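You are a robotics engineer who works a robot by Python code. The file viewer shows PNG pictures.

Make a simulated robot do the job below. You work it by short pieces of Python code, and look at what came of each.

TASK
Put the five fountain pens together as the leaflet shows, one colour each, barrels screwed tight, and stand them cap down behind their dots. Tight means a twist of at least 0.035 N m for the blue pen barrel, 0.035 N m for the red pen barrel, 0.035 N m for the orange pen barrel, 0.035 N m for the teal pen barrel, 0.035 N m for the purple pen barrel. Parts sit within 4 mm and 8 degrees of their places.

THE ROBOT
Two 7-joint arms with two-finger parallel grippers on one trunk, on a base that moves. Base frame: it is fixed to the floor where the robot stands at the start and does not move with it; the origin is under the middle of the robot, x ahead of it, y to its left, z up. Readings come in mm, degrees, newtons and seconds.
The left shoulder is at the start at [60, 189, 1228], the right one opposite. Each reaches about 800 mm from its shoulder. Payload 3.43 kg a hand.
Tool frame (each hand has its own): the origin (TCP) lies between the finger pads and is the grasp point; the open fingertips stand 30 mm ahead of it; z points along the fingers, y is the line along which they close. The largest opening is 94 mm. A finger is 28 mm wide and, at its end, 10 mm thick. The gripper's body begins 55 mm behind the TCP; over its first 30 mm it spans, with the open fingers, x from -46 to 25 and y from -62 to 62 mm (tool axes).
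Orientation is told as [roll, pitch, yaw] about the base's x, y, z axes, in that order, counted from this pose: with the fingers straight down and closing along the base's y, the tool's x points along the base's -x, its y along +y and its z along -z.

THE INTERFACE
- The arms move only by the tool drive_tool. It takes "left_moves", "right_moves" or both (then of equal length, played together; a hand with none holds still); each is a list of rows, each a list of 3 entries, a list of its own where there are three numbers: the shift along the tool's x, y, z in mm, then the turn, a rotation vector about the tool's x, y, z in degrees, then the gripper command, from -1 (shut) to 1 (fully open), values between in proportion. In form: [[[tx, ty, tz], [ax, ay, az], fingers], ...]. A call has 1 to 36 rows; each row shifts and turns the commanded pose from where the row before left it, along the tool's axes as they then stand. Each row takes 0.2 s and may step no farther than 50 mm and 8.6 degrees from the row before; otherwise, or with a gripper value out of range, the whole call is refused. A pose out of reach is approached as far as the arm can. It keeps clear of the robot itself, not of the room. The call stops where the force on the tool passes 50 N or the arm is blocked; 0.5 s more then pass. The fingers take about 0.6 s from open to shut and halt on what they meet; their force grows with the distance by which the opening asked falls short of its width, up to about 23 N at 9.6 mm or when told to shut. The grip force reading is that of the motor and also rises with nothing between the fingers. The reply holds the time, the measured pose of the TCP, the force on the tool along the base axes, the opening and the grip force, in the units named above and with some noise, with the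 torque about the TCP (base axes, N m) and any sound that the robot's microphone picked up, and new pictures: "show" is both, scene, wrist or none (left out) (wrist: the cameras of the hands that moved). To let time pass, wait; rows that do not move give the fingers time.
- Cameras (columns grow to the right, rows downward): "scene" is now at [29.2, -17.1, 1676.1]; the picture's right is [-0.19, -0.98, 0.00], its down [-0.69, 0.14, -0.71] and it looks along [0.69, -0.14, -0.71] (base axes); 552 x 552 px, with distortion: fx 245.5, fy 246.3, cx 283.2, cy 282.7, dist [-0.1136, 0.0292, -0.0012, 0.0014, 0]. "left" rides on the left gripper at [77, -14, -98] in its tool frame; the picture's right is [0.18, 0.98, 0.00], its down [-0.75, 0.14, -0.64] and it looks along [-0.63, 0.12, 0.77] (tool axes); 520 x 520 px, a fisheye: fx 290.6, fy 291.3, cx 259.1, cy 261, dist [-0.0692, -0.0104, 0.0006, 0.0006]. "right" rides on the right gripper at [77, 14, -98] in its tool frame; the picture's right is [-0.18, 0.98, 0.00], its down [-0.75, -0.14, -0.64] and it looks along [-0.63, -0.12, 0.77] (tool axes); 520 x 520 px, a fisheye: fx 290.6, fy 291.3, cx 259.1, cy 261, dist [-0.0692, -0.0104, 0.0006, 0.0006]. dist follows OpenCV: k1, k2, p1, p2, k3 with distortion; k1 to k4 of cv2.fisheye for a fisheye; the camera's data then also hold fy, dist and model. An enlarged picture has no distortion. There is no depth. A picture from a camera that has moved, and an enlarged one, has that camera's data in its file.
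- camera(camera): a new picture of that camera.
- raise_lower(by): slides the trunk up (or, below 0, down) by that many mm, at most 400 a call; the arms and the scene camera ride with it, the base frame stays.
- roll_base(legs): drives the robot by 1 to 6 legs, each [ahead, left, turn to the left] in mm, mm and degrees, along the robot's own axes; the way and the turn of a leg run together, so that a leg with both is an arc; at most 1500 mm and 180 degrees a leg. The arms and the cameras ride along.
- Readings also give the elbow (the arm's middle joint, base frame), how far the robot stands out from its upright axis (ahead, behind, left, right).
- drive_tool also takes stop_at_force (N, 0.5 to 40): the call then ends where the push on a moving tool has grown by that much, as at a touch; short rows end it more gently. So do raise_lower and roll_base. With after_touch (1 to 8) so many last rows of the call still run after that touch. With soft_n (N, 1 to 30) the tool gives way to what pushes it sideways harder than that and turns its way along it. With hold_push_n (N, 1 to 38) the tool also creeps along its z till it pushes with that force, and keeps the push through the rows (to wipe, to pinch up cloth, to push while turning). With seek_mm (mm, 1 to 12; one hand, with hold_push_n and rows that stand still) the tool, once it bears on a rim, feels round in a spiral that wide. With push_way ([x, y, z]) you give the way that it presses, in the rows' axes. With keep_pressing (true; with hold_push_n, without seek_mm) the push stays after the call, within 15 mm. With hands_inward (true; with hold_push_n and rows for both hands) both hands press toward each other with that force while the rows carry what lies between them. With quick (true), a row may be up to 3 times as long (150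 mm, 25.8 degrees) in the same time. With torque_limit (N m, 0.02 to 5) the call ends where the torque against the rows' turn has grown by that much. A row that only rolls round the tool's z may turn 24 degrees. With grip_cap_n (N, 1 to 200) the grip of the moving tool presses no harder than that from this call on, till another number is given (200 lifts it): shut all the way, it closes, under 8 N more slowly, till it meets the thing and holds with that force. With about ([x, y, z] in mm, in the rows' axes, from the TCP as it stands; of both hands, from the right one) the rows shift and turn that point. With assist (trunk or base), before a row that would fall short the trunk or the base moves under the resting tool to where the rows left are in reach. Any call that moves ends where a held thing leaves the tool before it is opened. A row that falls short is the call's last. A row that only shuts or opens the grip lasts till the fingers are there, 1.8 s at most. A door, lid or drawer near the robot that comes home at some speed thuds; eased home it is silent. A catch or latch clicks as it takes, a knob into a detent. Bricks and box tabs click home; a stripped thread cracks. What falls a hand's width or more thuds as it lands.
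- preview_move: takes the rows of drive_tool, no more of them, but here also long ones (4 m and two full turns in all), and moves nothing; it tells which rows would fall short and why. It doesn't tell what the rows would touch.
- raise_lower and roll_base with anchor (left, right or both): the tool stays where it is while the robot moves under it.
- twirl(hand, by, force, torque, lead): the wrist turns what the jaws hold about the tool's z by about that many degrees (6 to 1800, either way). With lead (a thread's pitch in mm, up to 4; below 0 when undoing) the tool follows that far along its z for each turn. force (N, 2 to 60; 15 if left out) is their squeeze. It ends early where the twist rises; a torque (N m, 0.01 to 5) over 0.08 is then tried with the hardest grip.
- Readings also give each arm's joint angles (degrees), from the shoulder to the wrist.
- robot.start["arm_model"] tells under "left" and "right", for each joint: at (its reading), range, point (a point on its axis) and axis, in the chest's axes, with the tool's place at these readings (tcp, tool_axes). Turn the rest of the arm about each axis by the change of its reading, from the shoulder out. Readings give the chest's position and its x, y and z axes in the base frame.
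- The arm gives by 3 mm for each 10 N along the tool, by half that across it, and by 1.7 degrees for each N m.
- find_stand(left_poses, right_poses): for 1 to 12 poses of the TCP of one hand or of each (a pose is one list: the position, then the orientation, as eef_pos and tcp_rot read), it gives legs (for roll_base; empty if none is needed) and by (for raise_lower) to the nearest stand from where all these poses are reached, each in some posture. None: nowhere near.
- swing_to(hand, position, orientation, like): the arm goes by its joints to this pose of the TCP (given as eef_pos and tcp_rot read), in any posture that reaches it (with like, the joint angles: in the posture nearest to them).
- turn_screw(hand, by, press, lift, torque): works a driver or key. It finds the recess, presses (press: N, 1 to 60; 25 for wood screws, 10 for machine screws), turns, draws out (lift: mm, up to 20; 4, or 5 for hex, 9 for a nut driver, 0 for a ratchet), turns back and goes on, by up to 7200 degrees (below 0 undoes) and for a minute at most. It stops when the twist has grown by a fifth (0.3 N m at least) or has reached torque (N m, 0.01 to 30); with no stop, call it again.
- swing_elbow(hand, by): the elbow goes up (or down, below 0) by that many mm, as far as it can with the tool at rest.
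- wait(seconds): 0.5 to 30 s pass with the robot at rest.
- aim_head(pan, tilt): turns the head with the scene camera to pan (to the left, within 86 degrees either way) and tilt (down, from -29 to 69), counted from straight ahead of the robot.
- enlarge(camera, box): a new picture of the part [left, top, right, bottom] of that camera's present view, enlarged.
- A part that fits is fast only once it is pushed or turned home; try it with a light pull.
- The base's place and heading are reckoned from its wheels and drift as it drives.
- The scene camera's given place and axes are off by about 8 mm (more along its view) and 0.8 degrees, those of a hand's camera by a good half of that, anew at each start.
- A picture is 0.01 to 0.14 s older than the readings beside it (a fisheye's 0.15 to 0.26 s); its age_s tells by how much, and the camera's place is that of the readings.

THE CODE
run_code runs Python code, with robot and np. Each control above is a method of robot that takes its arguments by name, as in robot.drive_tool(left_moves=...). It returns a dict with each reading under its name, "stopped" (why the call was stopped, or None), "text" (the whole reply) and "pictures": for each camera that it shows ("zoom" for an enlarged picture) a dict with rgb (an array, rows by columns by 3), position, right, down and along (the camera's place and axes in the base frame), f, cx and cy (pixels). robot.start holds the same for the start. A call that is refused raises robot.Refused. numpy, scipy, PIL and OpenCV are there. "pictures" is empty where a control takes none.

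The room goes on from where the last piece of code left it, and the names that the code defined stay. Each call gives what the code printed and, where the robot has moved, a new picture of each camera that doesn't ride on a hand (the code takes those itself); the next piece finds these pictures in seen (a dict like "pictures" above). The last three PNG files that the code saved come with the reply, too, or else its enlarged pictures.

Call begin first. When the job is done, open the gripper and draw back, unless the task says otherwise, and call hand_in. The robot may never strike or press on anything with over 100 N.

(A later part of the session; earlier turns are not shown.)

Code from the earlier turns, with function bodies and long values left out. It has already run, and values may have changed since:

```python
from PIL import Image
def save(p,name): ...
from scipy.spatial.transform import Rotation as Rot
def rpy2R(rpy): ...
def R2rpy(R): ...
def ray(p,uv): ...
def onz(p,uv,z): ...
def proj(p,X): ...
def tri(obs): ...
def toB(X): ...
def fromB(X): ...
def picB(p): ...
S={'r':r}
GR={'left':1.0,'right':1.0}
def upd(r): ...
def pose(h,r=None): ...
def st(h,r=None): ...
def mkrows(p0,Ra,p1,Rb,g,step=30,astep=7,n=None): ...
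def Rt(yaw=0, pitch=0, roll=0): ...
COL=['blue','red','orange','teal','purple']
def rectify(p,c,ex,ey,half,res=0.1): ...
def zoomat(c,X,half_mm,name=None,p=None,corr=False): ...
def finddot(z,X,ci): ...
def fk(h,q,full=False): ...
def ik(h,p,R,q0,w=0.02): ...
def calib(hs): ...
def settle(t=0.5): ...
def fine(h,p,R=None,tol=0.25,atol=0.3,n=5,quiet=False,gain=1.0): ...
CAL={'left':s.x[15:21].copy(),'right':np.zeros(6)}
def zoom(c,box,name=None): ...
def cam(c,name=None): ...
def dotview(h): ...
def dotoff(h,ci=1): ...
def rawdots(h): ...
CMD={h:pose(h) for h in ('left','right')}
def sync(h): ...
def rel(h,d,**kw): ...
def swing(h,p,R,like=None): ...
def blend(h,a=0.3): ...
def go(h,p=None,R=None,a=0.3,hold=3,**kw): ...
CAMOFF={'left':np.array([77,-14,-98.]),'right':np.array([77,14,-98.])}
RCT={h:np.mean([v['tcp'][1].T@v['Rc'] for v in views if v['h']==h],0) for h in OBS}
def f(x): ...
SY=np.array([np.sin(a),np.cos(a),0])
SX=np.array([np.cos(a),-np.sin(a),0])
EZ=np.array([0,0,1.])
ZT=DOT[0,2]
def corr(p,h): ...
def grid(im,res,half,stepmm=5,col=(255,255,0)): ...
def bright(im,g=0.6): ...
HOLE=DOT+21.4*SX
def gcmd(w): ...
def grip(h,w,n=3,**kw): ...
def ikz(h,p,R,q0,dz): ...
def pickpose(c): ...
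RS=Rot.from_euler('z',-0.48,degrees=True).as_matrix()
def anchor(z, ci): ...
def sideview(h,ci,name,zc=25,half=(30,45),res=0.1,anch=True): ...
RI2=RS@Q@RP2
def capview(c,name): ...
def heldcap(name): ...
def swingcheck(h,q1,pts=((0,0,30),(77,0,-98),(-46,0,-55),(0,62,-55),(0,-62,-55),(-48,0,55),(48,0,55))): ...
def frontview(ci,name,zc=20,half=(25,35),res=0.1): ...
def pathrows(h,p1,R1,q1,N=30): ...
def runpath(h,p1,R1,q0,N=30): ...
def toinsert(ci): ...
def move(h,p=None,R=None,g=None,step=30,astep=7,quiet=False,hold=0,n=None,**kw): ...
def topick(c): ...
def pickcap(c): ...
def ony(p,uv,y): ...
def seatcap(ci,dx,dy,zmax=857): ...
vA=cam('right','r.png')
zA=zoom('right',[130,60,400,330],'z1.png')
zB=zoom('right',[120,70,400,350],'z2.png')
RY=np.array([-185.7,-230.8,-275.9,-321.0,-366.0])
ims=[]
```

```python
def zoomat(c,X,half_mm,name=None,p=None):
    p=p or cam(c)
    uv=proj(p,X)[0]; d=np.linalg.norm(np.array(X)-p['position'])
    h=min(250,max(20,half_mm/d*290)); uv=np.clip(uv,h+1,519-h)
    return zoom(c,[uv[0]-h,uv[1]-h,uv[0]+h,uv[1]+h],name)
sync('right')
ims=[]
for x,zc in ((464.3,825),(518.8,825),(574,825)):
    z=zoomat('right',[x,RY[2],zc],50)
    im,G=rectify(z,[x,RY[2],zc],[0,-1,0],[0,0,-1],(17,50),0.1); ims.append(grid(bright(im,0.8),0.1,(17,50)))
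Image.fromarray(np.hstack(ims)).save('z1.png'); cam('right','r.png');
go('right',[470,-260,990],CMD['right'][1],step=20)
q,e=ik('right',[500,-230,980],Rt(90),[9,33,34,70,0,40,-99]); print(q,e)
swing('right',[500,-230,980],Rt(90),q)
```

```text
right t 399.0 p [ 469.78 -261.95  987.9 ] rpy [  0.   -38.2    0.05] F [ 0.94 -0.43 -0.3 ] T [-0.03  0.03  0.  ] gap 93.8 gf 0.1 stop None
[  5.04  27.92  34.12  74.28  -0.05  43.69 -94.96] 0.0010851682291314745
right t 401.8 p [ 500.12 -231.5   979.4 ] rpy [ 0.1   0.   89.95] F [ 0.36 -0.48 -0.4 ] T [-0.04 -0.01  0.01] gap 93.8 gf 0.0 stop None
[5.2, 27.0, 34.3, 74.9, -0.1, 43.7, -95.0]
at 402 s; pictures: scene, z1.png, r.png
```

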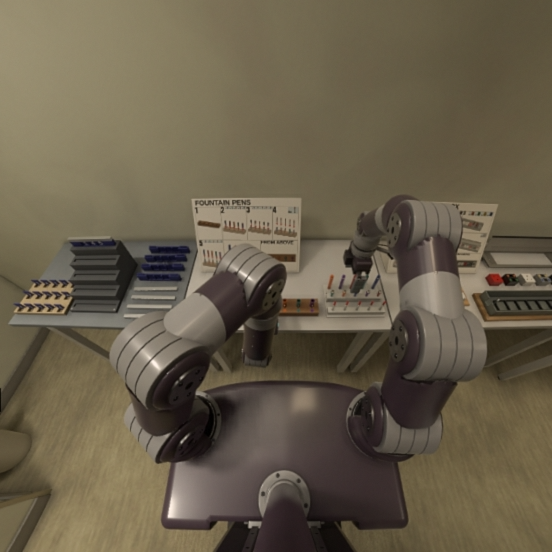

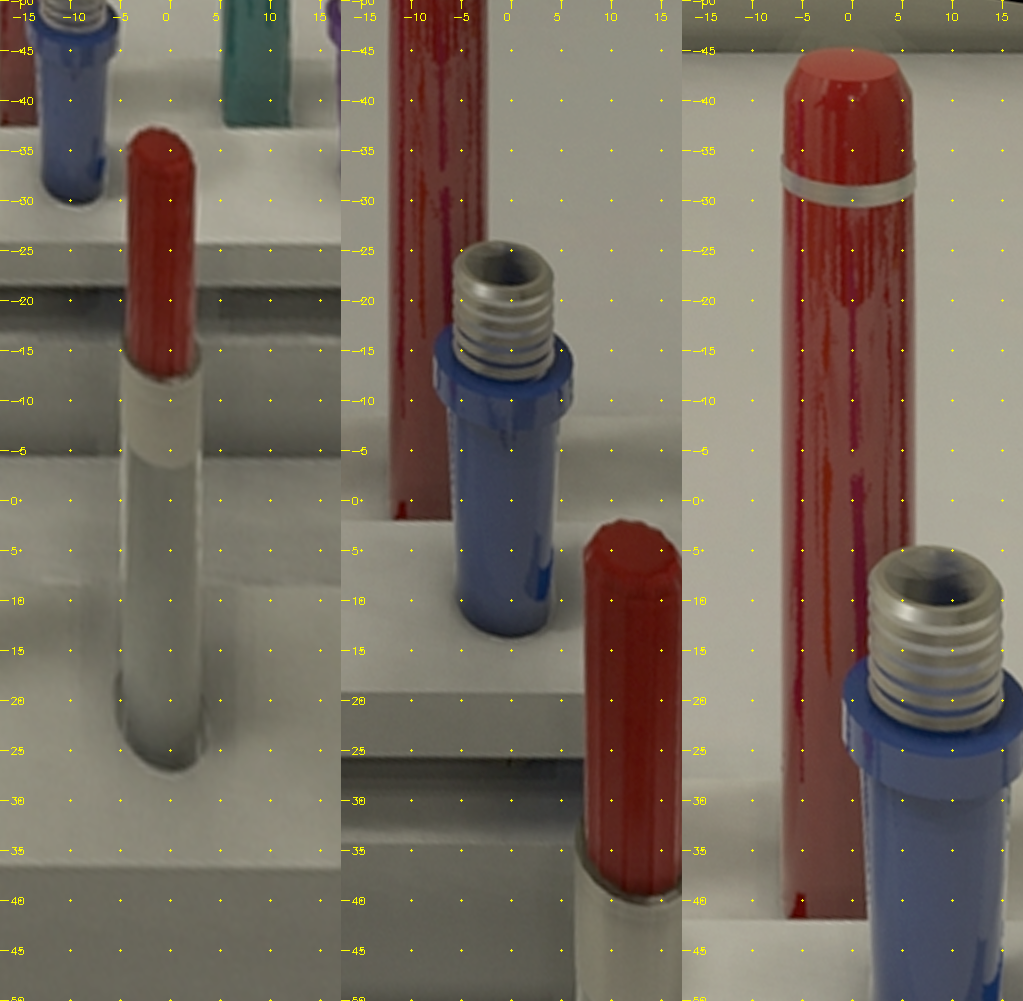

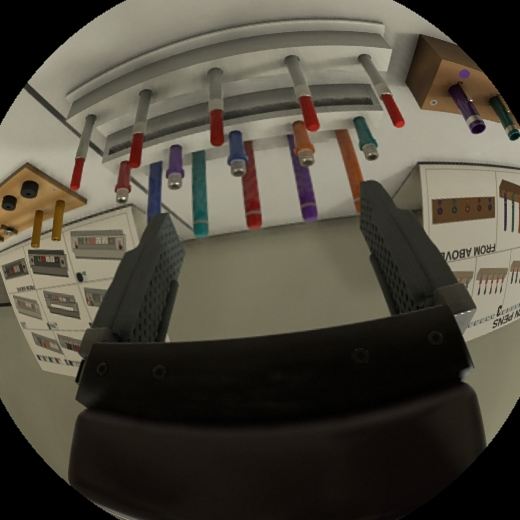

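```python
RV=RS@Rt(90)
def toolpic(z):
    h=z['h']; q=dict(z); U,_,Vt=np.linalg.svd(RCT[h]); Rc=U@Vt
    q['position']=CAMOFF[h]+Rc@CAL[h][:3]; Rn=Rc@Rot.from_rotvec(CAL[h][3:],degrees=True).as_matrix()
    q['right'],q['down'],q['along']=Rn.T; return q
def handview(h,name,zc=45,half=(22,35),res=0.08):
    z=toolpic(zoom(h,[195,120,335,260] if zc<60 else [195,90,345,240]))
    im,G=rectify(z,[0,0,zc],[0,-1,0],[0,0,1],half,res)
    im=grid(bright(im,0.75),res,half)
    if name: Image.fromarray(im).save(name)
    return im
SECY={'teal':RY[0],'orange':RY[1],'blue':RY[2],'purple':RY[3],'red':RY[4]}
BARY={'orange':RY[0],'purple':RY[1],'red':RY[2],'teal':RY[3],'blue':RY[4]}
def rowx(x0,y): return x0+(y+275.9)*0.006
grip('right',22)
go('right',[519.3,RY[0],920],RV); go('right',[519.3,RY[0],885],RV,step=10)
handview('right','z1.png'); cam('right','r.png');
```

```text
right t 402.9 p [ 499.99 -231.84  979.3 ] rpy [ 0.1   0.1  89.95] F [ 0.1  0.2 -0.4] T [-0.02 -0.01 -0.01] gap 21.7 gf 0.0 stop None
right t 404.2 p [ 517.59 -186.05  918.2 ] rpy [-0.    0.2  89.45] F [0.71 1.4  0.1 ] T [ 0.    0.01 -0.01] gap 21.7 gf 0.0 stop None
right t 405.9 p [ 519.17 -185.5   885.  ] rpy [-0.1   0.2  89.45] F [0.86 0.52 0.4 ] T [ 0.02 -0.02  0.01] gap 21.7 gf 0.0 stop None
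at 406 s; pictures: scene, z1.png, r.png
```

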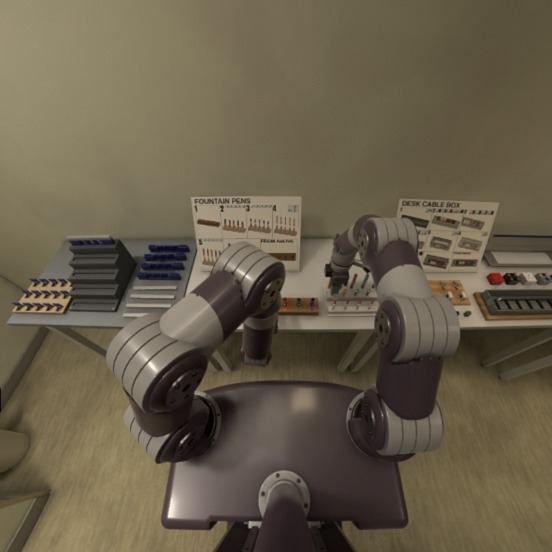

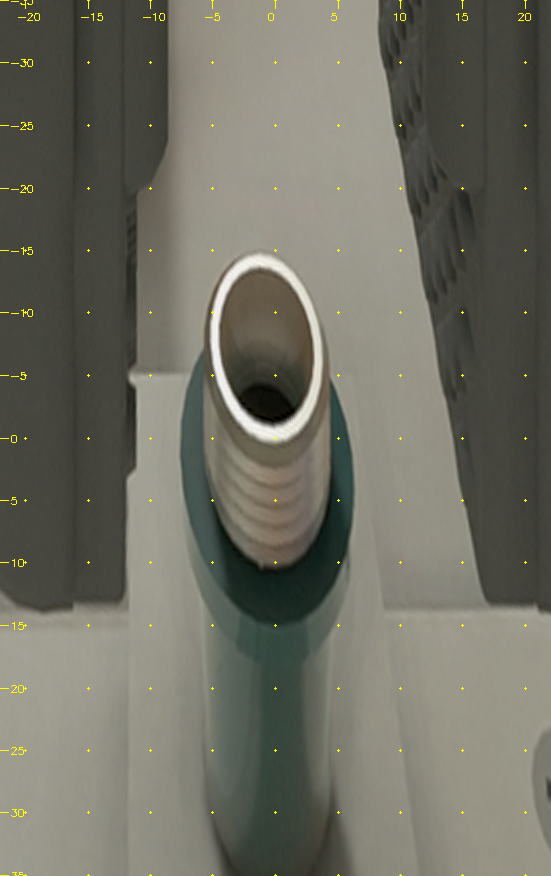

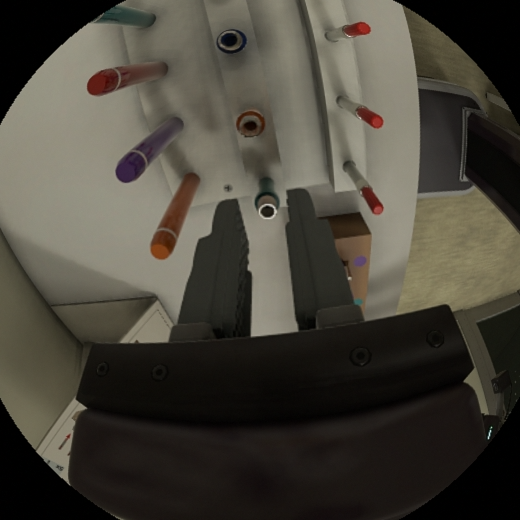

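```python
p=CMD['right'][0]
go('right',[p[0]-0.5,p[1],869.6],RV,step=4,stop_at_force=3,a=0)
i1=handview('right',None,zc=35,half=(15,35))
grip('right',0,n=4)
i2=handview('right',None,zc=35,half=(15,35))
go('right',CMD['right'][0]+[0,0,40],step=4,stop_at_force=5,a=0)
go('right',CMD['right'][0]+[0,0,40])
i3=handview('right',None,zc=61,half=(15,35))
Image.fromarray(np.hstack([i1,i2,i3])).save('z1.png')
```

```text
right t 407.4 p [ 519.77 -185.3   870.2 ] rpy [-0.1   0.2  89.45] F [0.12 0.84 0.2 ] T [0.02 0.02 0.03] gap 21.7 gf 0.0 stop None
right t 408.6 p [ 518.95 -185.04  870.7 ] rpy [-0.    0.2  89.45] F [-0.56  0.58  2.  ] T [-0.01  0.04  0.01] gap 8.5 gf 22.8 stop None
right t 411.4 p [ 520.58 -184.71  909.5 ] rpy [-0.    0.2  89.45] F [ 0.39 -1.2  -0.3 ] T [-0.01 -0.05 -0.01] gap 8.5 gf 23.2 stop None
right t 412.7 p [ 517.93 -186.17  950.2 ] rpy [-0.    0.2  89.45] F [-0.48  0.14  0.  ] T [ 0.03  0.03 -0.02] gap 8.5 gf 23.5 stop None
at 413 s; pictures: scene, z1.png
```

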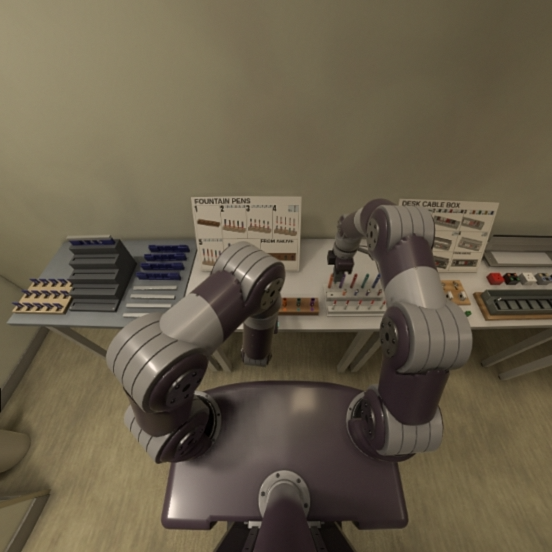

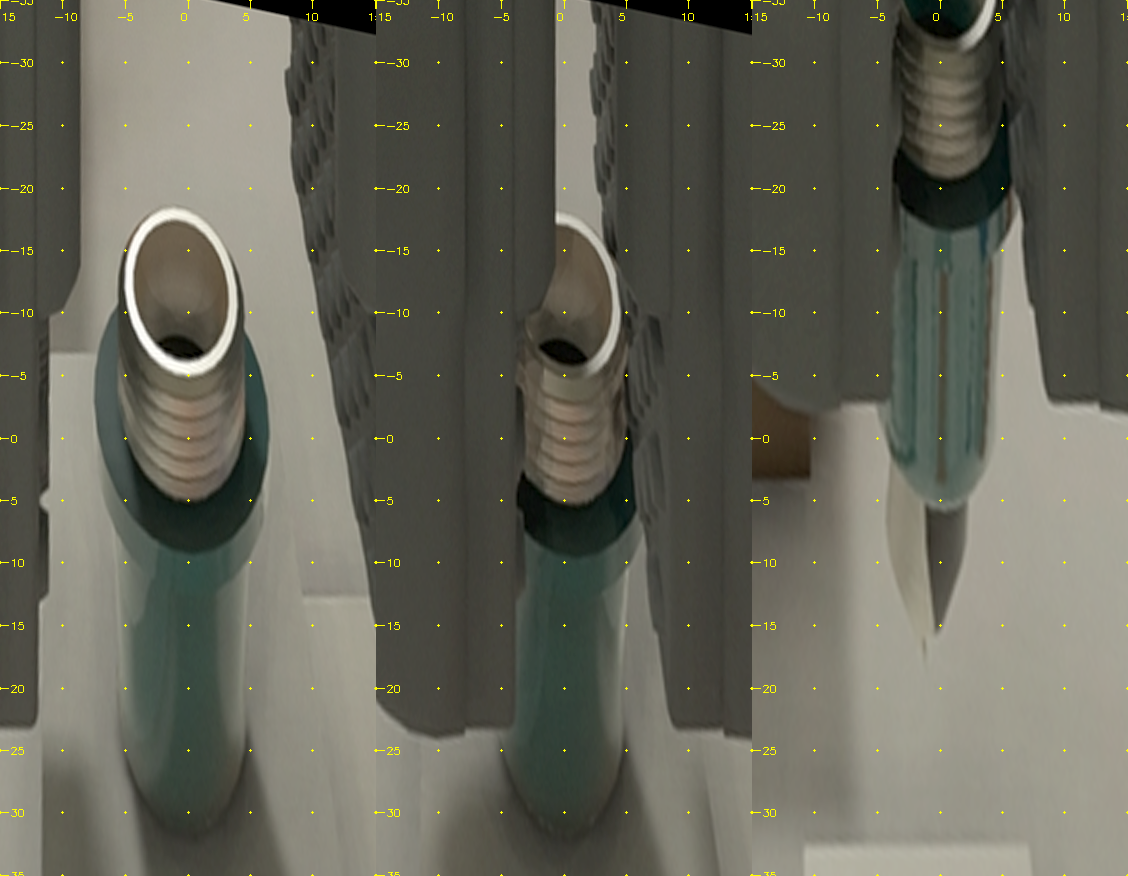

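```python
ZC=ZT+35.8
def observer(ci,z=880,x=395):
    if GR['left']<1: grip('left',94)
    go('left',[x,HOLE[ci][1]+14,z],RI2,a=0.4)
def views2(ci,zc,name,half=(16,40),res=0.08,za=None):
    c=HOLE[ci]+[0,0,zc-ZT]
    z1=zoomat('left',c,max(half)); im1,G=rectify(z1,c,-SY,-EZ,half,res)
    z2=zoomat('right',c,max(half)*0.75); im2,G=rectify(z2,c,SX,-EZ,half,res)
    Image.fromarray(np.hstack([grid(bright(im1,0.7),res,half),grid(bright(im2,0.7),res,half)])).save(name); return z1,z2
observer(3)
go('right',[HOLE[3][0],HOLE[3][1],950],RV)
go('right',[HOLE[3][0],HOLE[3][1],ZC+78.5+3],RV,step=8)
print(S['r']['left_joint angles'],S['r']['right_joint angles'])
views2(3,ZC+25,'z1.png'); cam('left','l.png');
```

```text
left t 413.9 p [399.78  60.35 930.  ] rpy [  0.3  -59.8   -0.85] F [0.  0.  0.8] T [0.01 0.03 0.04] gap 94.0 gf 0.2 stop None
left t 415.4 p [394.57 -43.1  880.3 ] rpy [  0.4  -59.9   -0.75] F [-0.32  0.26  1.1 ] T [ 0.01 -0.02  0.01] gap 94.0 gf 0.0 stop None
right t 417.1 p [479.39 -57.28 952.3 ] rpy [-0.1  -0.5  89.45] F [0.22 0.04 0.2 ] T [-0.02 -0.    0.01] gap 8.5 gf 23.2 stop None
right t 418.4 p [479.19 -56.18 930.  ] rpy [-0.   -0.4  89.45] F [ 0.34 -0.12  0.6 ] T [-0.01 -0.02  0.03] gap 8.5 gf 22.8 stop None
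[-55.7, 38.7, 49.9, 94.8, 53.7, -61.9, 3.0] [-17.5, 31.5, 36.5, 73.6, 0.4, 38.2, -72.2]
at 418 s; pictures: scene, z1.png, l.png
```

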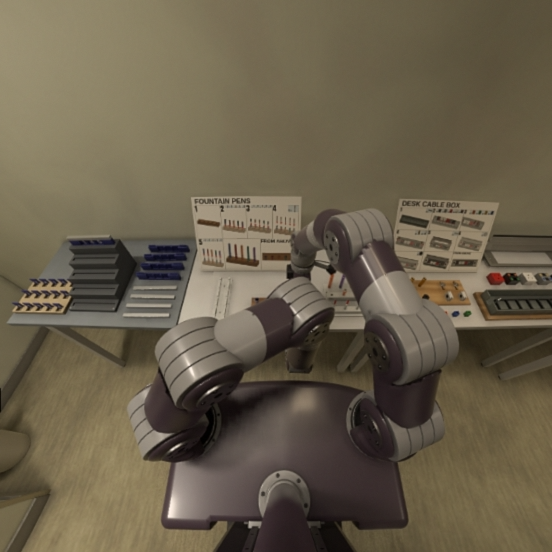

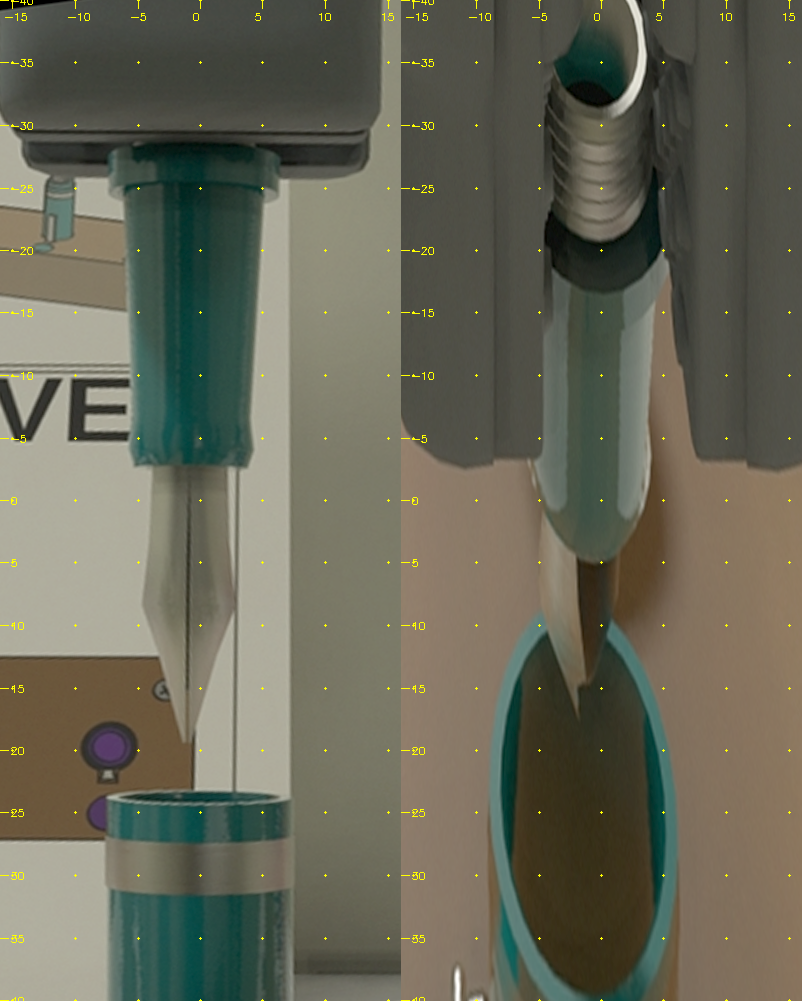

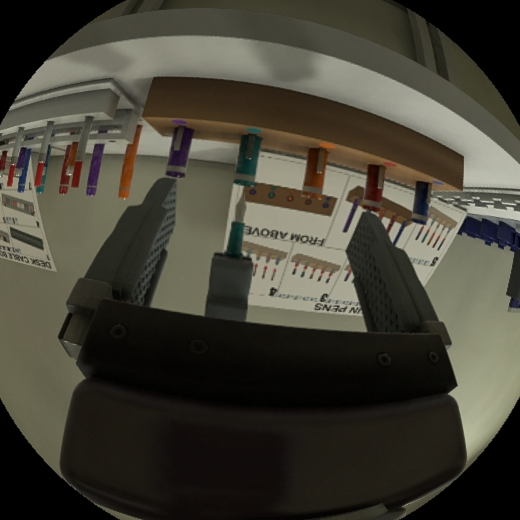

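```python
rel('right',[-0.5,-0.6,0],hold=2)
z0=pose('right')[0][2]
r=go('right',CMD['right'][0]+[0,0,-50],step=3,stop_at_force=3,a=0)
views2(3,ZC+5,'z1.png',half=(16,25));
```

```text
right t 419.1 p [479.19 -56.68 930.1 ] rpy [-0.   -0.4  89.45] F [-0.16  0.38 -1.  ] T [-0.03  0.02  0.01] gap 8.5 gf 22.8 stop None
right t 423.3 p [479.98 -58.58 881.3 ] rpy [ 0.1  -0.3  89.45] F [ 0.47  1.22 -0.3 ] T [0.01 0.03 0.01] gap 8.5 gf 23.0 stop stopped in row 18 (right hand): the force on the tool change
   >> heard: snap
at 423 s; pictures: scene, z1.png
```

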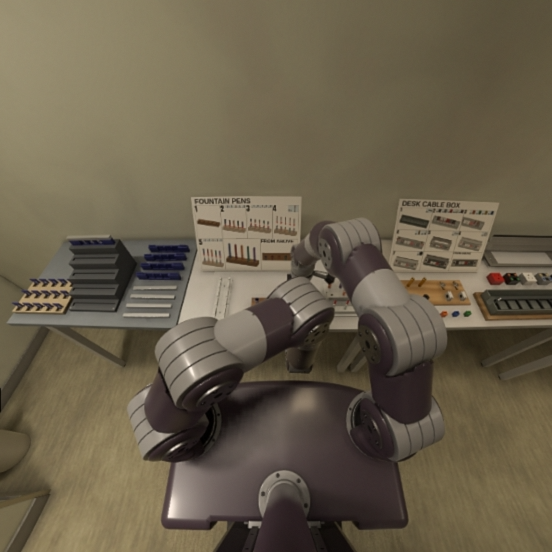

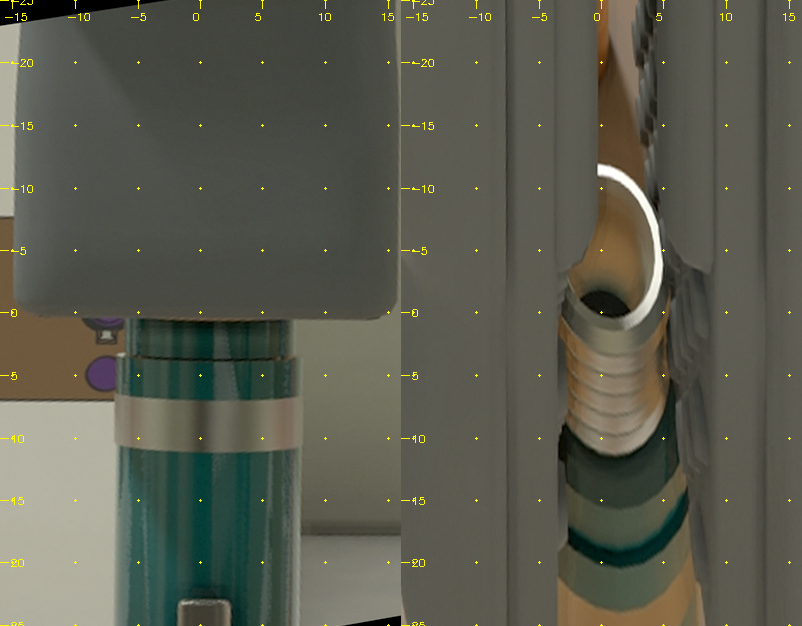

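```python
rel('right',[0,0,-2.5],hold=3)
rel('right',[0,0,5.5],hold=3,step=2)
views2(3,ZC-10,'z1.png',half=(16,30));
go('right',CMD['right'][0]+[0,0,-5],step=1.5,stop_at_force=3,a=0)
grip('right',22)
go('right',CMD['right'][0]+[0,0,25],step=8,a=0.3)
views2(3,ZC-10,'z2.png',half=(16,30));
```

```text
right t 424.1 p [480.06 -58.52 881.5 ] rpy [ 0.1  -0.3  89.45] F [-1.14  0.53  6.2 ] T [ 0.01  0.1  -0.01] gap 8.5 gf 23.0 stop None
right t 425.4 p [481.08 -57.89 883.3 ] rpy [ 0.   -0.3  89.45] F [-0.58 -0.56  0.  ] T [-0.01  0.01 -0.01] gap 8.5 gf 22.9 stop None
right t 427.1 p [480.1  -59.24 881.3 ] rpy [ 0.1  -0.4  89.45] F [-0.47  1.14  0.4 ] T [ 0.08 -0.02 -0.01] gap 8.5 gf 22.6 stop stopped in row 6 (right hand): the force on the tool changed
right t 428.0 p [479.96 -58.72 881.3 ] rpy [ 0.2  -0.4  89.45] F [ 0.12 -0.16 -0.2 ] T [-0.01  0.01  0.02] gap 22.6 gf 0.0 stop None
right t 429.5 p [479.92 -59.   905.8 ] rpy [ 0.2  -0.4  89.45] F [-0.22  0.46  1.  ] T [ 0.01 -0.   -0.03] gap 22.6 gf 0.2 stop None
at 430 s; pictures: scene, z1.png, z2.png
```

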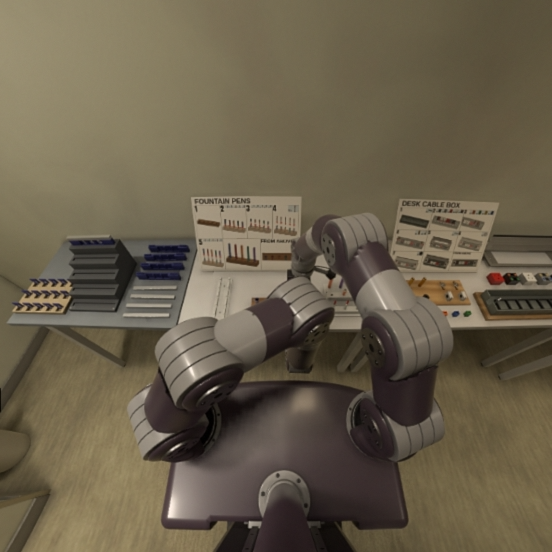

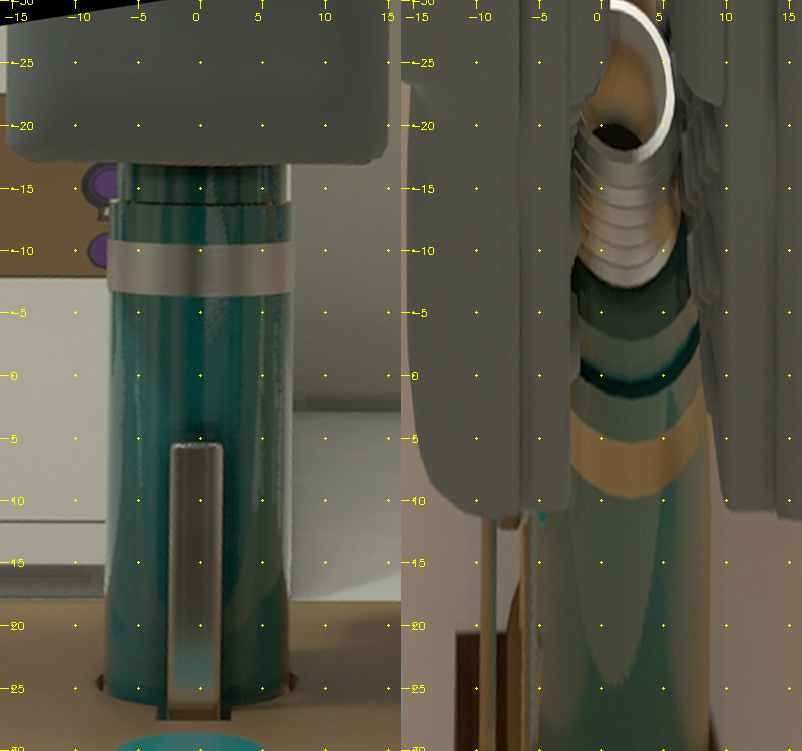

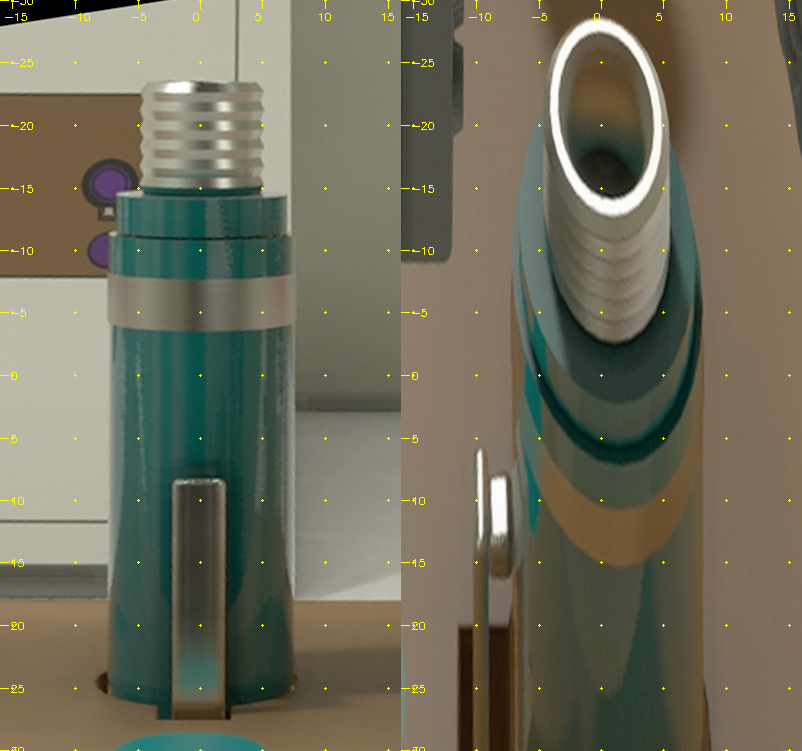

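```python
OBY={0:50,1:40,2:20,3:0,4:50}
def observer(ci,z=880,x=395):
    if GR['left']<1: grip('left',94)
    go('left',[x,HOLE[ci][1]+14+OBY[ci],z],RI2,a=0.4,quiet=True)
def fetchsec(c):
    ci=COL.index(c); y=SECY[c]; x=rowx(518.6,y)
    p=CMD['right'][0]; go('right',[p[0],p[1],950],RV,quiet=True)
    go('right',[x,y,950],RV,quiet=True,a=0.4)
    go('right',[x,y,900],RV,quiet=True,a=0.4,step=15); go('right',[x,y,885],RV,step=8,quiet=True)
    i1=handview('right',None,zc=35,half=(15,35))
    r=go('right',[x,y,870.2],RV,step=4,stop_at_force=3,a=0)
    assert not r['stopped']
    r=grip('right',0,n=4); assert 7.5<r['right_finger_gap']<10
    r=go('right',CMD['right'][0]+[0,0,42],step=4,stop_at_force=5,a=0,quiet=True); assert not r['stopped']
    go('right',CMD['right'][0]+[0,0,50],quiet=True)
    i3=handview('right',None,zc=61,half=(15,35))
    Image.fromarray(np.hstack([i1,i3])).save('z1.png')
    observer(ci)
    go('right',[HOLE[ci][0],HOLE[ci][1],962],RV,a=0.4,quiet=True)
    go('right',[HOLE[ci][0],HOLE[ci][1],940],RV,a=0.3,quiet=True)
    go('right',[HOLE[ci][0],HOLE[ci][1],ZC+78.5+4],RV,step=8,a=0)
    views2(ci,ZC+10,'z2.png',half=(16,25))
def seatsec(c,dx,dy):
    ci=COL.index(c)
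    rel('right',[dx,dy,0],hold=2,quiet=True)
    r=go('right',CMD['right'][0]+[0,0,-52],step=3,stop_at_force=3,a=0)
    if pose('right')[0][2]>884: print('NOT DOWN'); views2(ci,ZC+10,'z3.png',half=(16,25)); return False
    rel('right',[0,0,-2.5],hold=3)
    rel('right',[0,0,5.5],hold=3,step=2)
    z=zoomat('left',HOLE[ci]+[0,0,30],25); ia,G=rectify(z,HOLE[ci]+[0,0,30],-SY,-EZ,(12,25),0.08)
    go('right',CMD['right'][0]+[0,0,-6],step=1.5,stop_at_force=3,a=0)
    grip('right',22)
    go('right',CMD['right'][0]+[0,0,25],step=8,a=0.3,quiet=True)
    z=zoomat('left',HOLE[ci]+[0,0,30],25); ib,G=rectify(z,HOLE[ci]+[0,0,30],-SY,-EZ,(12,25),0.08)
    Image.fromarray(np.hstack([grid(bright(i,0.7),0.08,(12,25)) for i in (ia,ib)])).save('z3.png'); return True
fetchsec('orange')
```

```text
right t 436.7 p [ 517.74 -230.75  869.9 ] rpy [-0.1   0.1  89.45] F [ 0.46  0.22 -0.2 ] T [-0.01  0.01  0.  ] gap 22.6 gf 0.1 stop None
right t 437.9 p [ 518.64 -231.46  870.5 ] rpy [-0.1   0.   89.45] F [ 0.02 -0.86  1.6 ] T [-0.03 -0.02  0.01] gap 8.8 gf 23.1 stop None
right t 447.7 p [479.18  -7.64 929.9 ] rpy [ 0.    0.   89.45] F [-0.44 -0.08 -0.4 ] T [ 0.01 -0.    0.01] gap 8.8 gf 22.5 stop None
at 448 s; pictures: scene, z1.png, z2.png
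```

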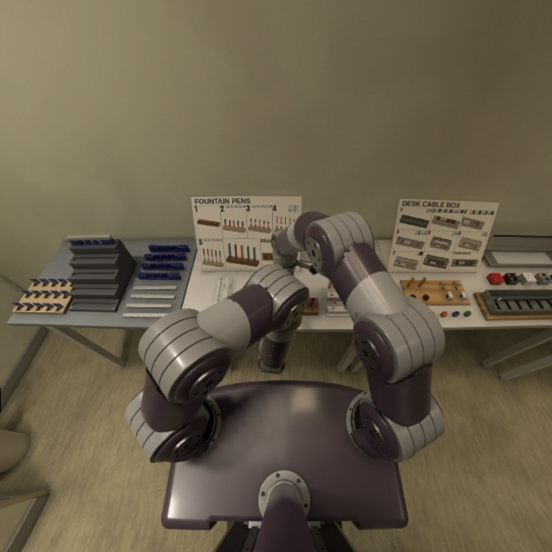

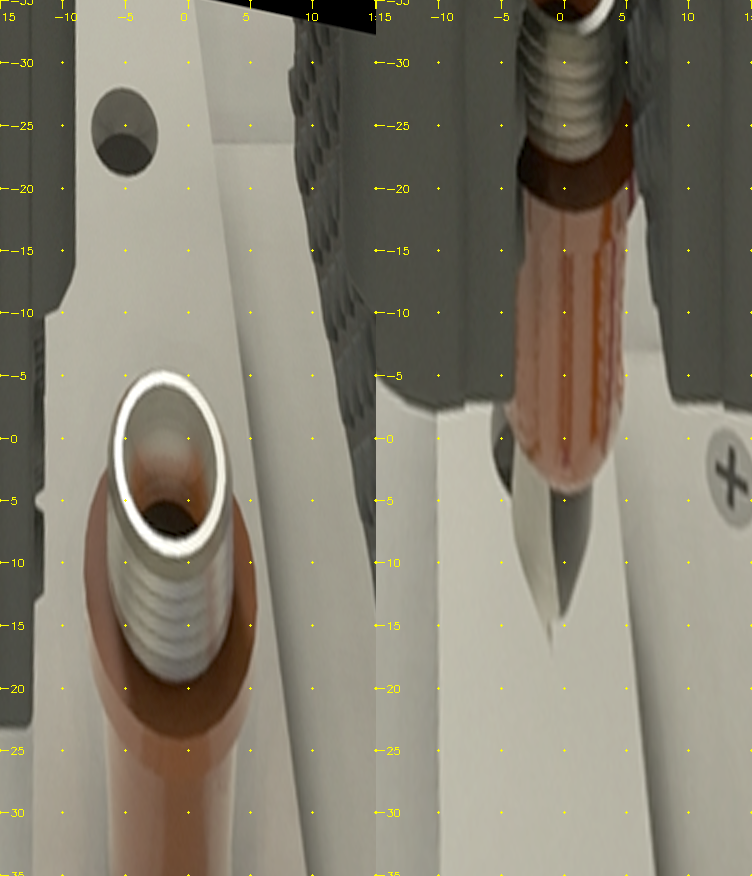

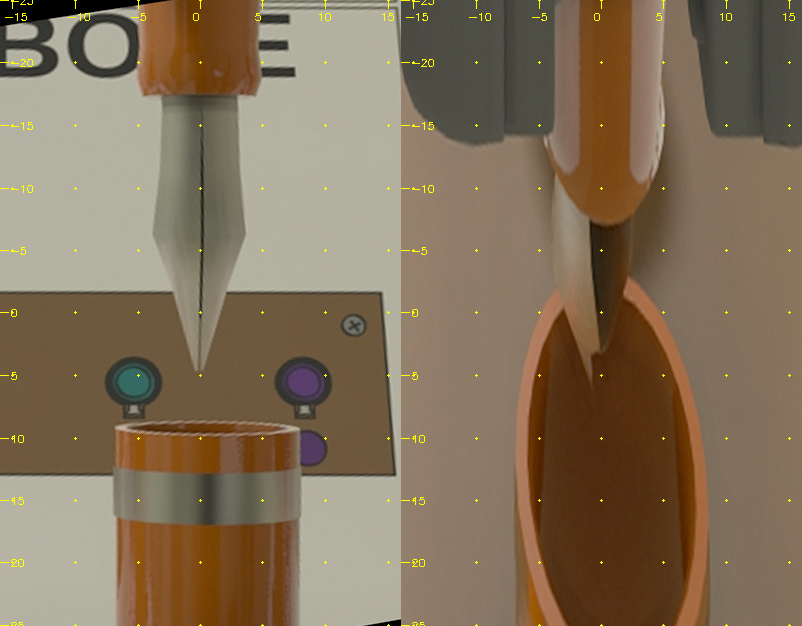

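```python
if seatsec('orange',0.5,-0.6): fetchsec('blue')
```

```text
right t 452.6 p [482.08  -7.85 881.  ] rpy [ 0.    0.   89.45] F [0.7 0.4 0.9] T [-0.04 -0.01  0.01] gap 8.8 gf 22.9 stop stopped in row 19 (right hand): the force on the tool change
   >> heard: snap
right t 453.5 p [482.08  -7.85 880.8 ] rpy [ 0.    0.   89.45] F [-0.4  0.2  4.1] T [ 0.02  0.03 -0.02] gap 8.8 gf 22.6 stop None
right t 454.8 p [480.24  -9.22 883.3 ] rpy [ 0.    0.1  89.45] F [-0.07 -0.92  0.4 ] T [-0.03 -0.03 -0.01] gap 8.8 gf 23.0 stop None
right t 456.2 p [480.34  -8.52 880.1 ] rpy [ 0.    0.   89.45] F [ 0.98  0.35 -0.2 ] T [-0.01  0.01 -0.01] gap 8.8 gf 23.0 stop stopped in row 5 (right hand): the force on the tool changed
right t 457.2 p [480.18  -8.64 880.2 ] rpy [ 0.    0.   89.45] F [-0.18 -0.26  0.2 ] T [-0.01  0.01  0.03] gap 22.7 gf 0.0 stop None
right t 466.8 p [ 519.67 -276.01  868.9 ] rpy [ 0.    0.   89.45] F [0.12 0.34 0.2 ] T [-0.01 -0.01 -0.01] gap 22.7 gf 0.1 stop None
right t 468.0 p [ 519.61 -275.93  868.9 ] rpy [ 0.1  -0.2  89.35] F [ 0.82 -0.76  0.3 ] T [ 0.01 -0.    0.01] gap 12.1 gf 23.1 stop None
Traceback (most recent call last):
  File "code65", line 2, in <module>
    if seatsec('orange',0.5,-0.6): fetchsec('blue')
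                                   ~~~~~~~~^^^^^^^^
  File "code64", line 14, in fetchsec
    r=grip('right',0,n=4); assert 7.5<r['right_finger_gap']<10
                                  ^^^^^^^^^^^^^^^^^^^^^^^^^^^^
AssertionError
at 468 s; pictures: scene, z3.png
```

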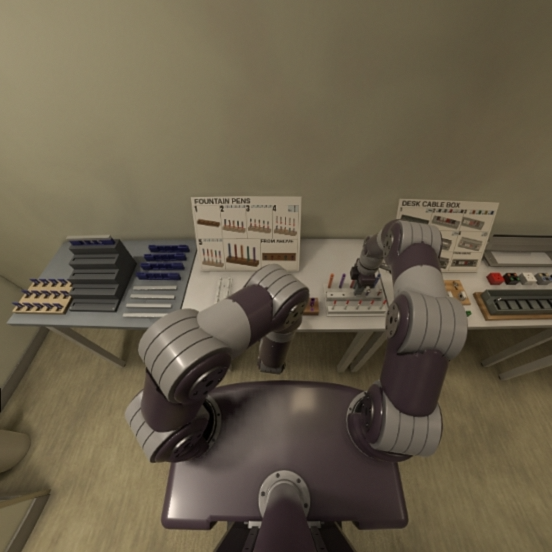

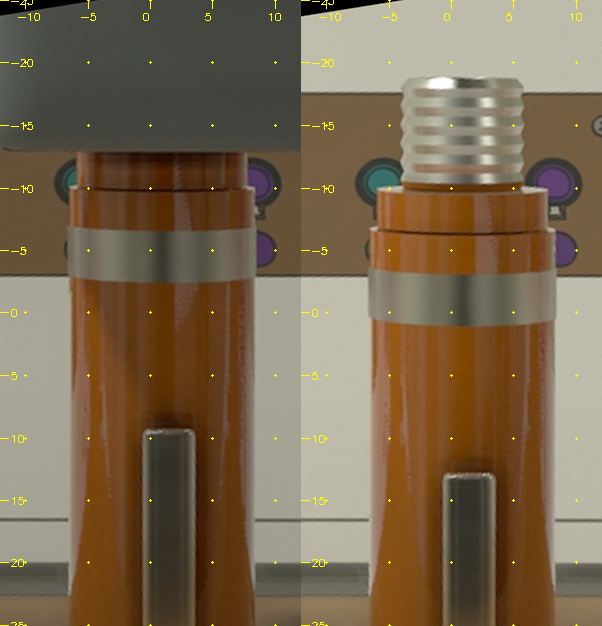

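```python
def gripsec():
    for k in range(3):
        r=grip('right',0,n=4)
        if 7.5<r['right_finger_gap']<10: return
        grip('right',22); rel('right',[0,0,2.2],hold=3)
    raise Exception('no grip')
def carrysec(c,i1=None):
    ci=COL.index(c)
    r=go('right',CMD['right'][0]+[0,0,42],step=4,stop_at_force=5,a=0,quiet=True); assert not r['stopped']
    go('right',CMD['right'][0]+[0,0,50],quiet=True)
    handview('right','z1.png',zc=61,half=(15,35))
    observer(ci)
    go('right',[HOLE[ci][0],HOLE[ci][1],962],RV,a=0.4,quiet=True)
    go('right',[HOLE[ci][0],HOLE[ci][1],940],RV,a=0.3,quiet=True)
    go('right',[HOLE[ci][0],HOLE[ci][1],ZC+78.5+4.5],RV,step=8,a=0)
    views2(ci,ZC+10,'z2.png',half=(16,25))
def fetchsec(c):
    ci=COL.index(c); y=SECY[c]; x=rowx(518.6,y)
    p=CMD['right'][0]; go('right',[p[0],p[1],950],RV,quiet=True)
    go('right',[x,y,950],RV,quiet=True,a=0.4)
    go('right',[x,y,900],RV,quiet=True,a=0.4,step=15); go('right',[x,y,885],RV,step=8,quiet=True)
    r=go('right',[x,y,871.0],RV,step=4,stop_at_force=3,a=0)
    assert not r['stopped']
    gripsec(); carrysec(c)
grip('right',22); rel('right',[0,0,2.3],hold=3); gripsec(); carrysec('blue')
print(S['r']['left_elbow'],S['r']['right_elbow'])
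```

```text
right t 469.0 p [ 519.51 -276.12  868.7 ] rpy [ 0.1  -0.2  89.35] F [ 0.14  0.48 -0.3 ] T [0.03 0.03 0.03] gap 22.1 gf 0.1 stop None
right t 469.9 p [ 520.8  -277.03  872.8 ] rpy [ 0.1  -0.2  89.35] F [-0.34 -0.38  0.  ] T [ 0.   -0.02  0.01] gap 22.1 gf 0.0 stop None
right t 471.1 p [ 520.76 -276.81  872.7 ] rpy [ 0.2  -0.3  89.35] F [0.36 0.52 0.6 ] T [-0.03  0.    0.  ] gap 8.8 gf 23.0 stop None
right t 482.8 p [482.    92.17 927.8 ] rpy [-0.2   0.1  89.45] F [-0.6  0.3 -0.2] T [-0.01 -0.01  0.01] gap 8.8 gf 22.5 stop None
[426.8, 81.2, 1246.5] [316.1, -60.6, 1283.7]
at 483 s; pictures: scene, z1.png, z2.png
```

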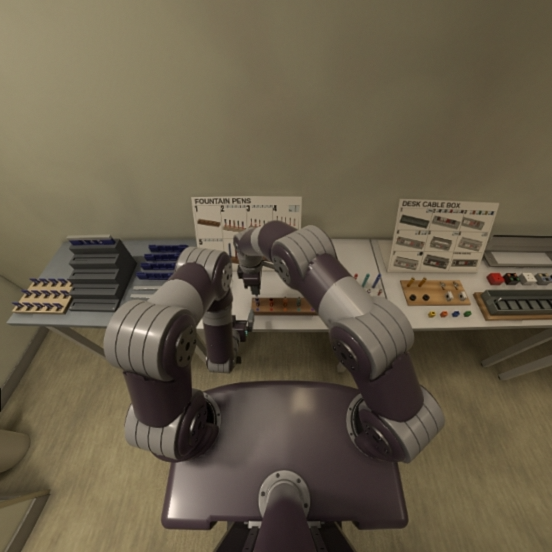

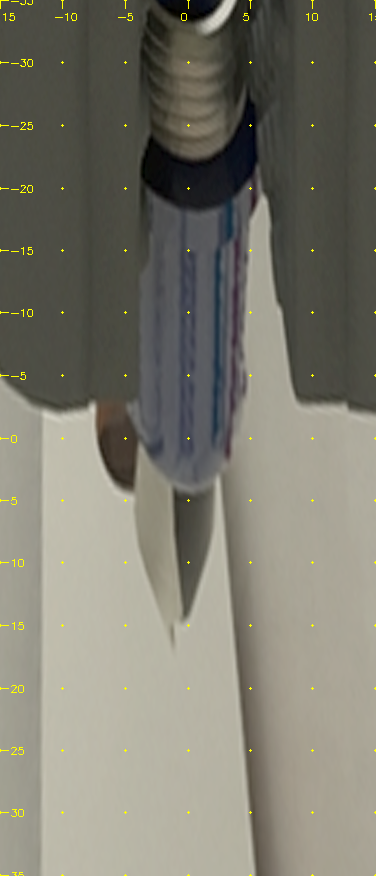

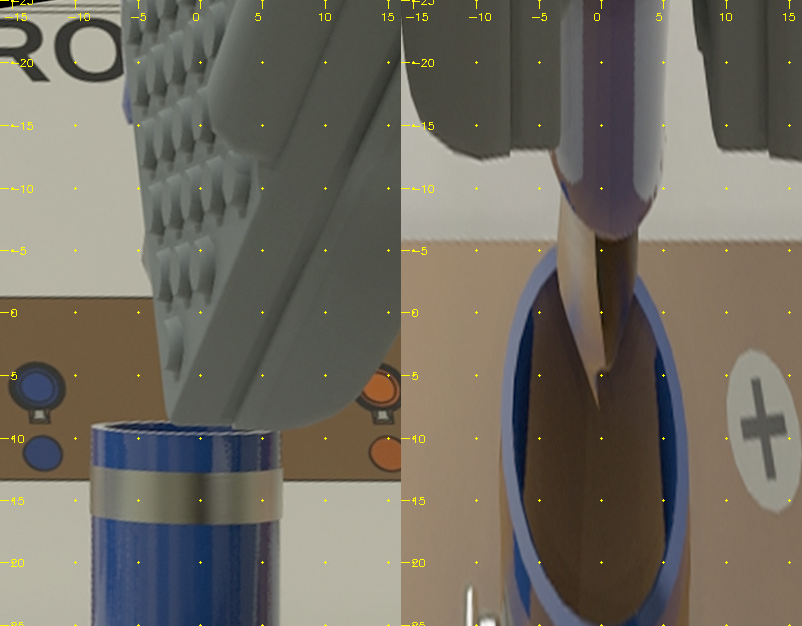

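```python
OBY={0:20,1:20,2:20,3:0,4:20}
observer(0); views2(0,ZC+10,'z2.png',half=(16,25));
```

```text
at 484 s; pictures: scene, z2.png
```

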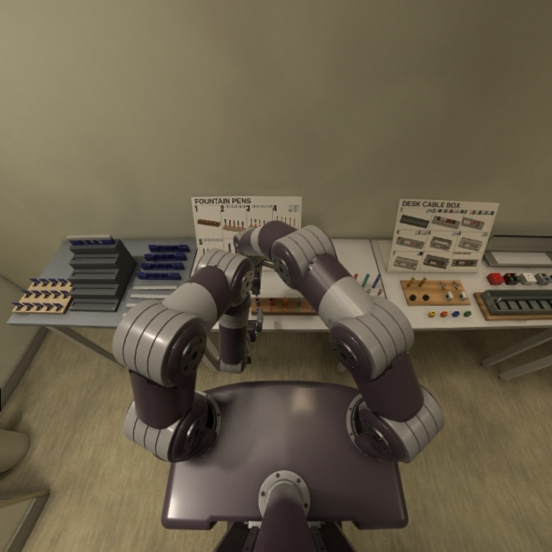

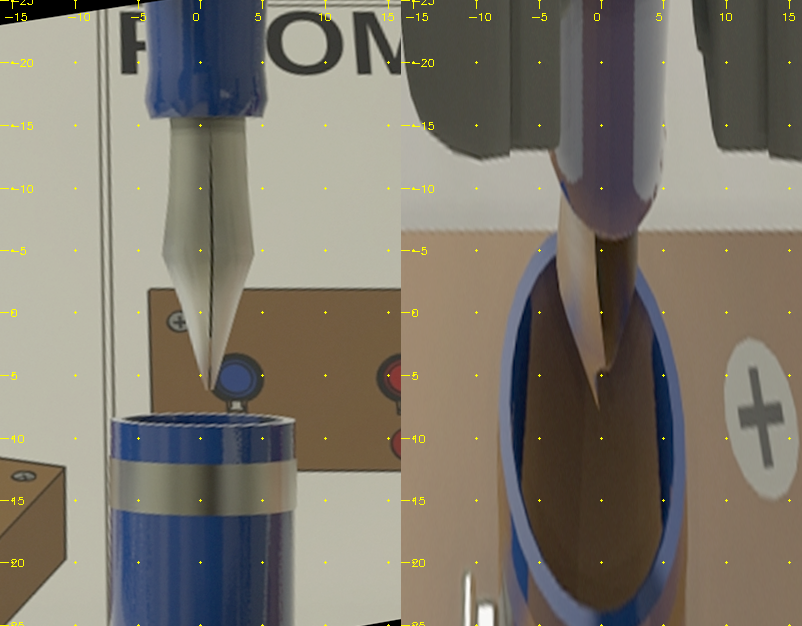

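```python
if seatsec('blue',-1.2,0.3): fetchsec('red')
```

```text
right t 489.1 p [481.59  90.87 883.1 ] rpy [-0.2   0.1  89.45] F [0.66 0.62 0.4 ] T [ 0.02  0.01 -0.04] gap 8.8 gf 23.1 stop stopped in row 18 (right hand): the force on the tool change
   >> heard: snap
right t 489.9 p [481.57  90.73 882.9 ] rpy [-0.2   0.   89.45] F [-0.93  0.93  4.  ] T [ 0.05  0.04 -0.02] gap 8.8 gf 23.1 stop None
right t 491.2 p [480.22  91.22 885.4 ] rpy [-0.2   0.1  89.45] F [-0.32  0.26  0.4 ] T [0.02 0.   0.01] gap 8.8 gf 23.1 stop None
right t 492.7 p [480.72  91.72 882.2 ] rpy [-0.2   0.1  89.45] F [0.02 0.64 0.3 ] T [0. 0. 0.] gap 8.8 gf 22.6 stop stopped in row 5 (right hand): the force on the tool changed
right t 493.6 p [480.66  92.3  882.3 ] rpy [-0.2   0.2  89.45] F [ 0.1  0.2 -0.4] T [ 0.05 -0.01 -0.03] gap 22.6 gf 0.1 stop None
right t 505.1 p [ 517.44 -367.53  871.  ] rpy [-0.2   0.1  89.45] F [ 0.44  0.08 -0.6 ] T [-0.02 -0.    0.  ] gap 22.6 gf 0.1 stop None
right t 506.3 p [ 517.18 -367.35  870.9 ] rpy [-0.1   0.   89.45] F [-0.54  0.72  0.4 ] T [0.   0.05 0.01] gap 8.9 gf 22.8 stop None
right t 518.6 p [480.42  41.58 929.  ] rpy [-0.2   0.1  89.45] F [-0.58 -0.06 -0.2 ] T [-0.02 -0.01  0.03] gap 8.9 gf 23.0 stop None
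at 519 s; pictures: scene, z3.png, z1.png, z2.png
```

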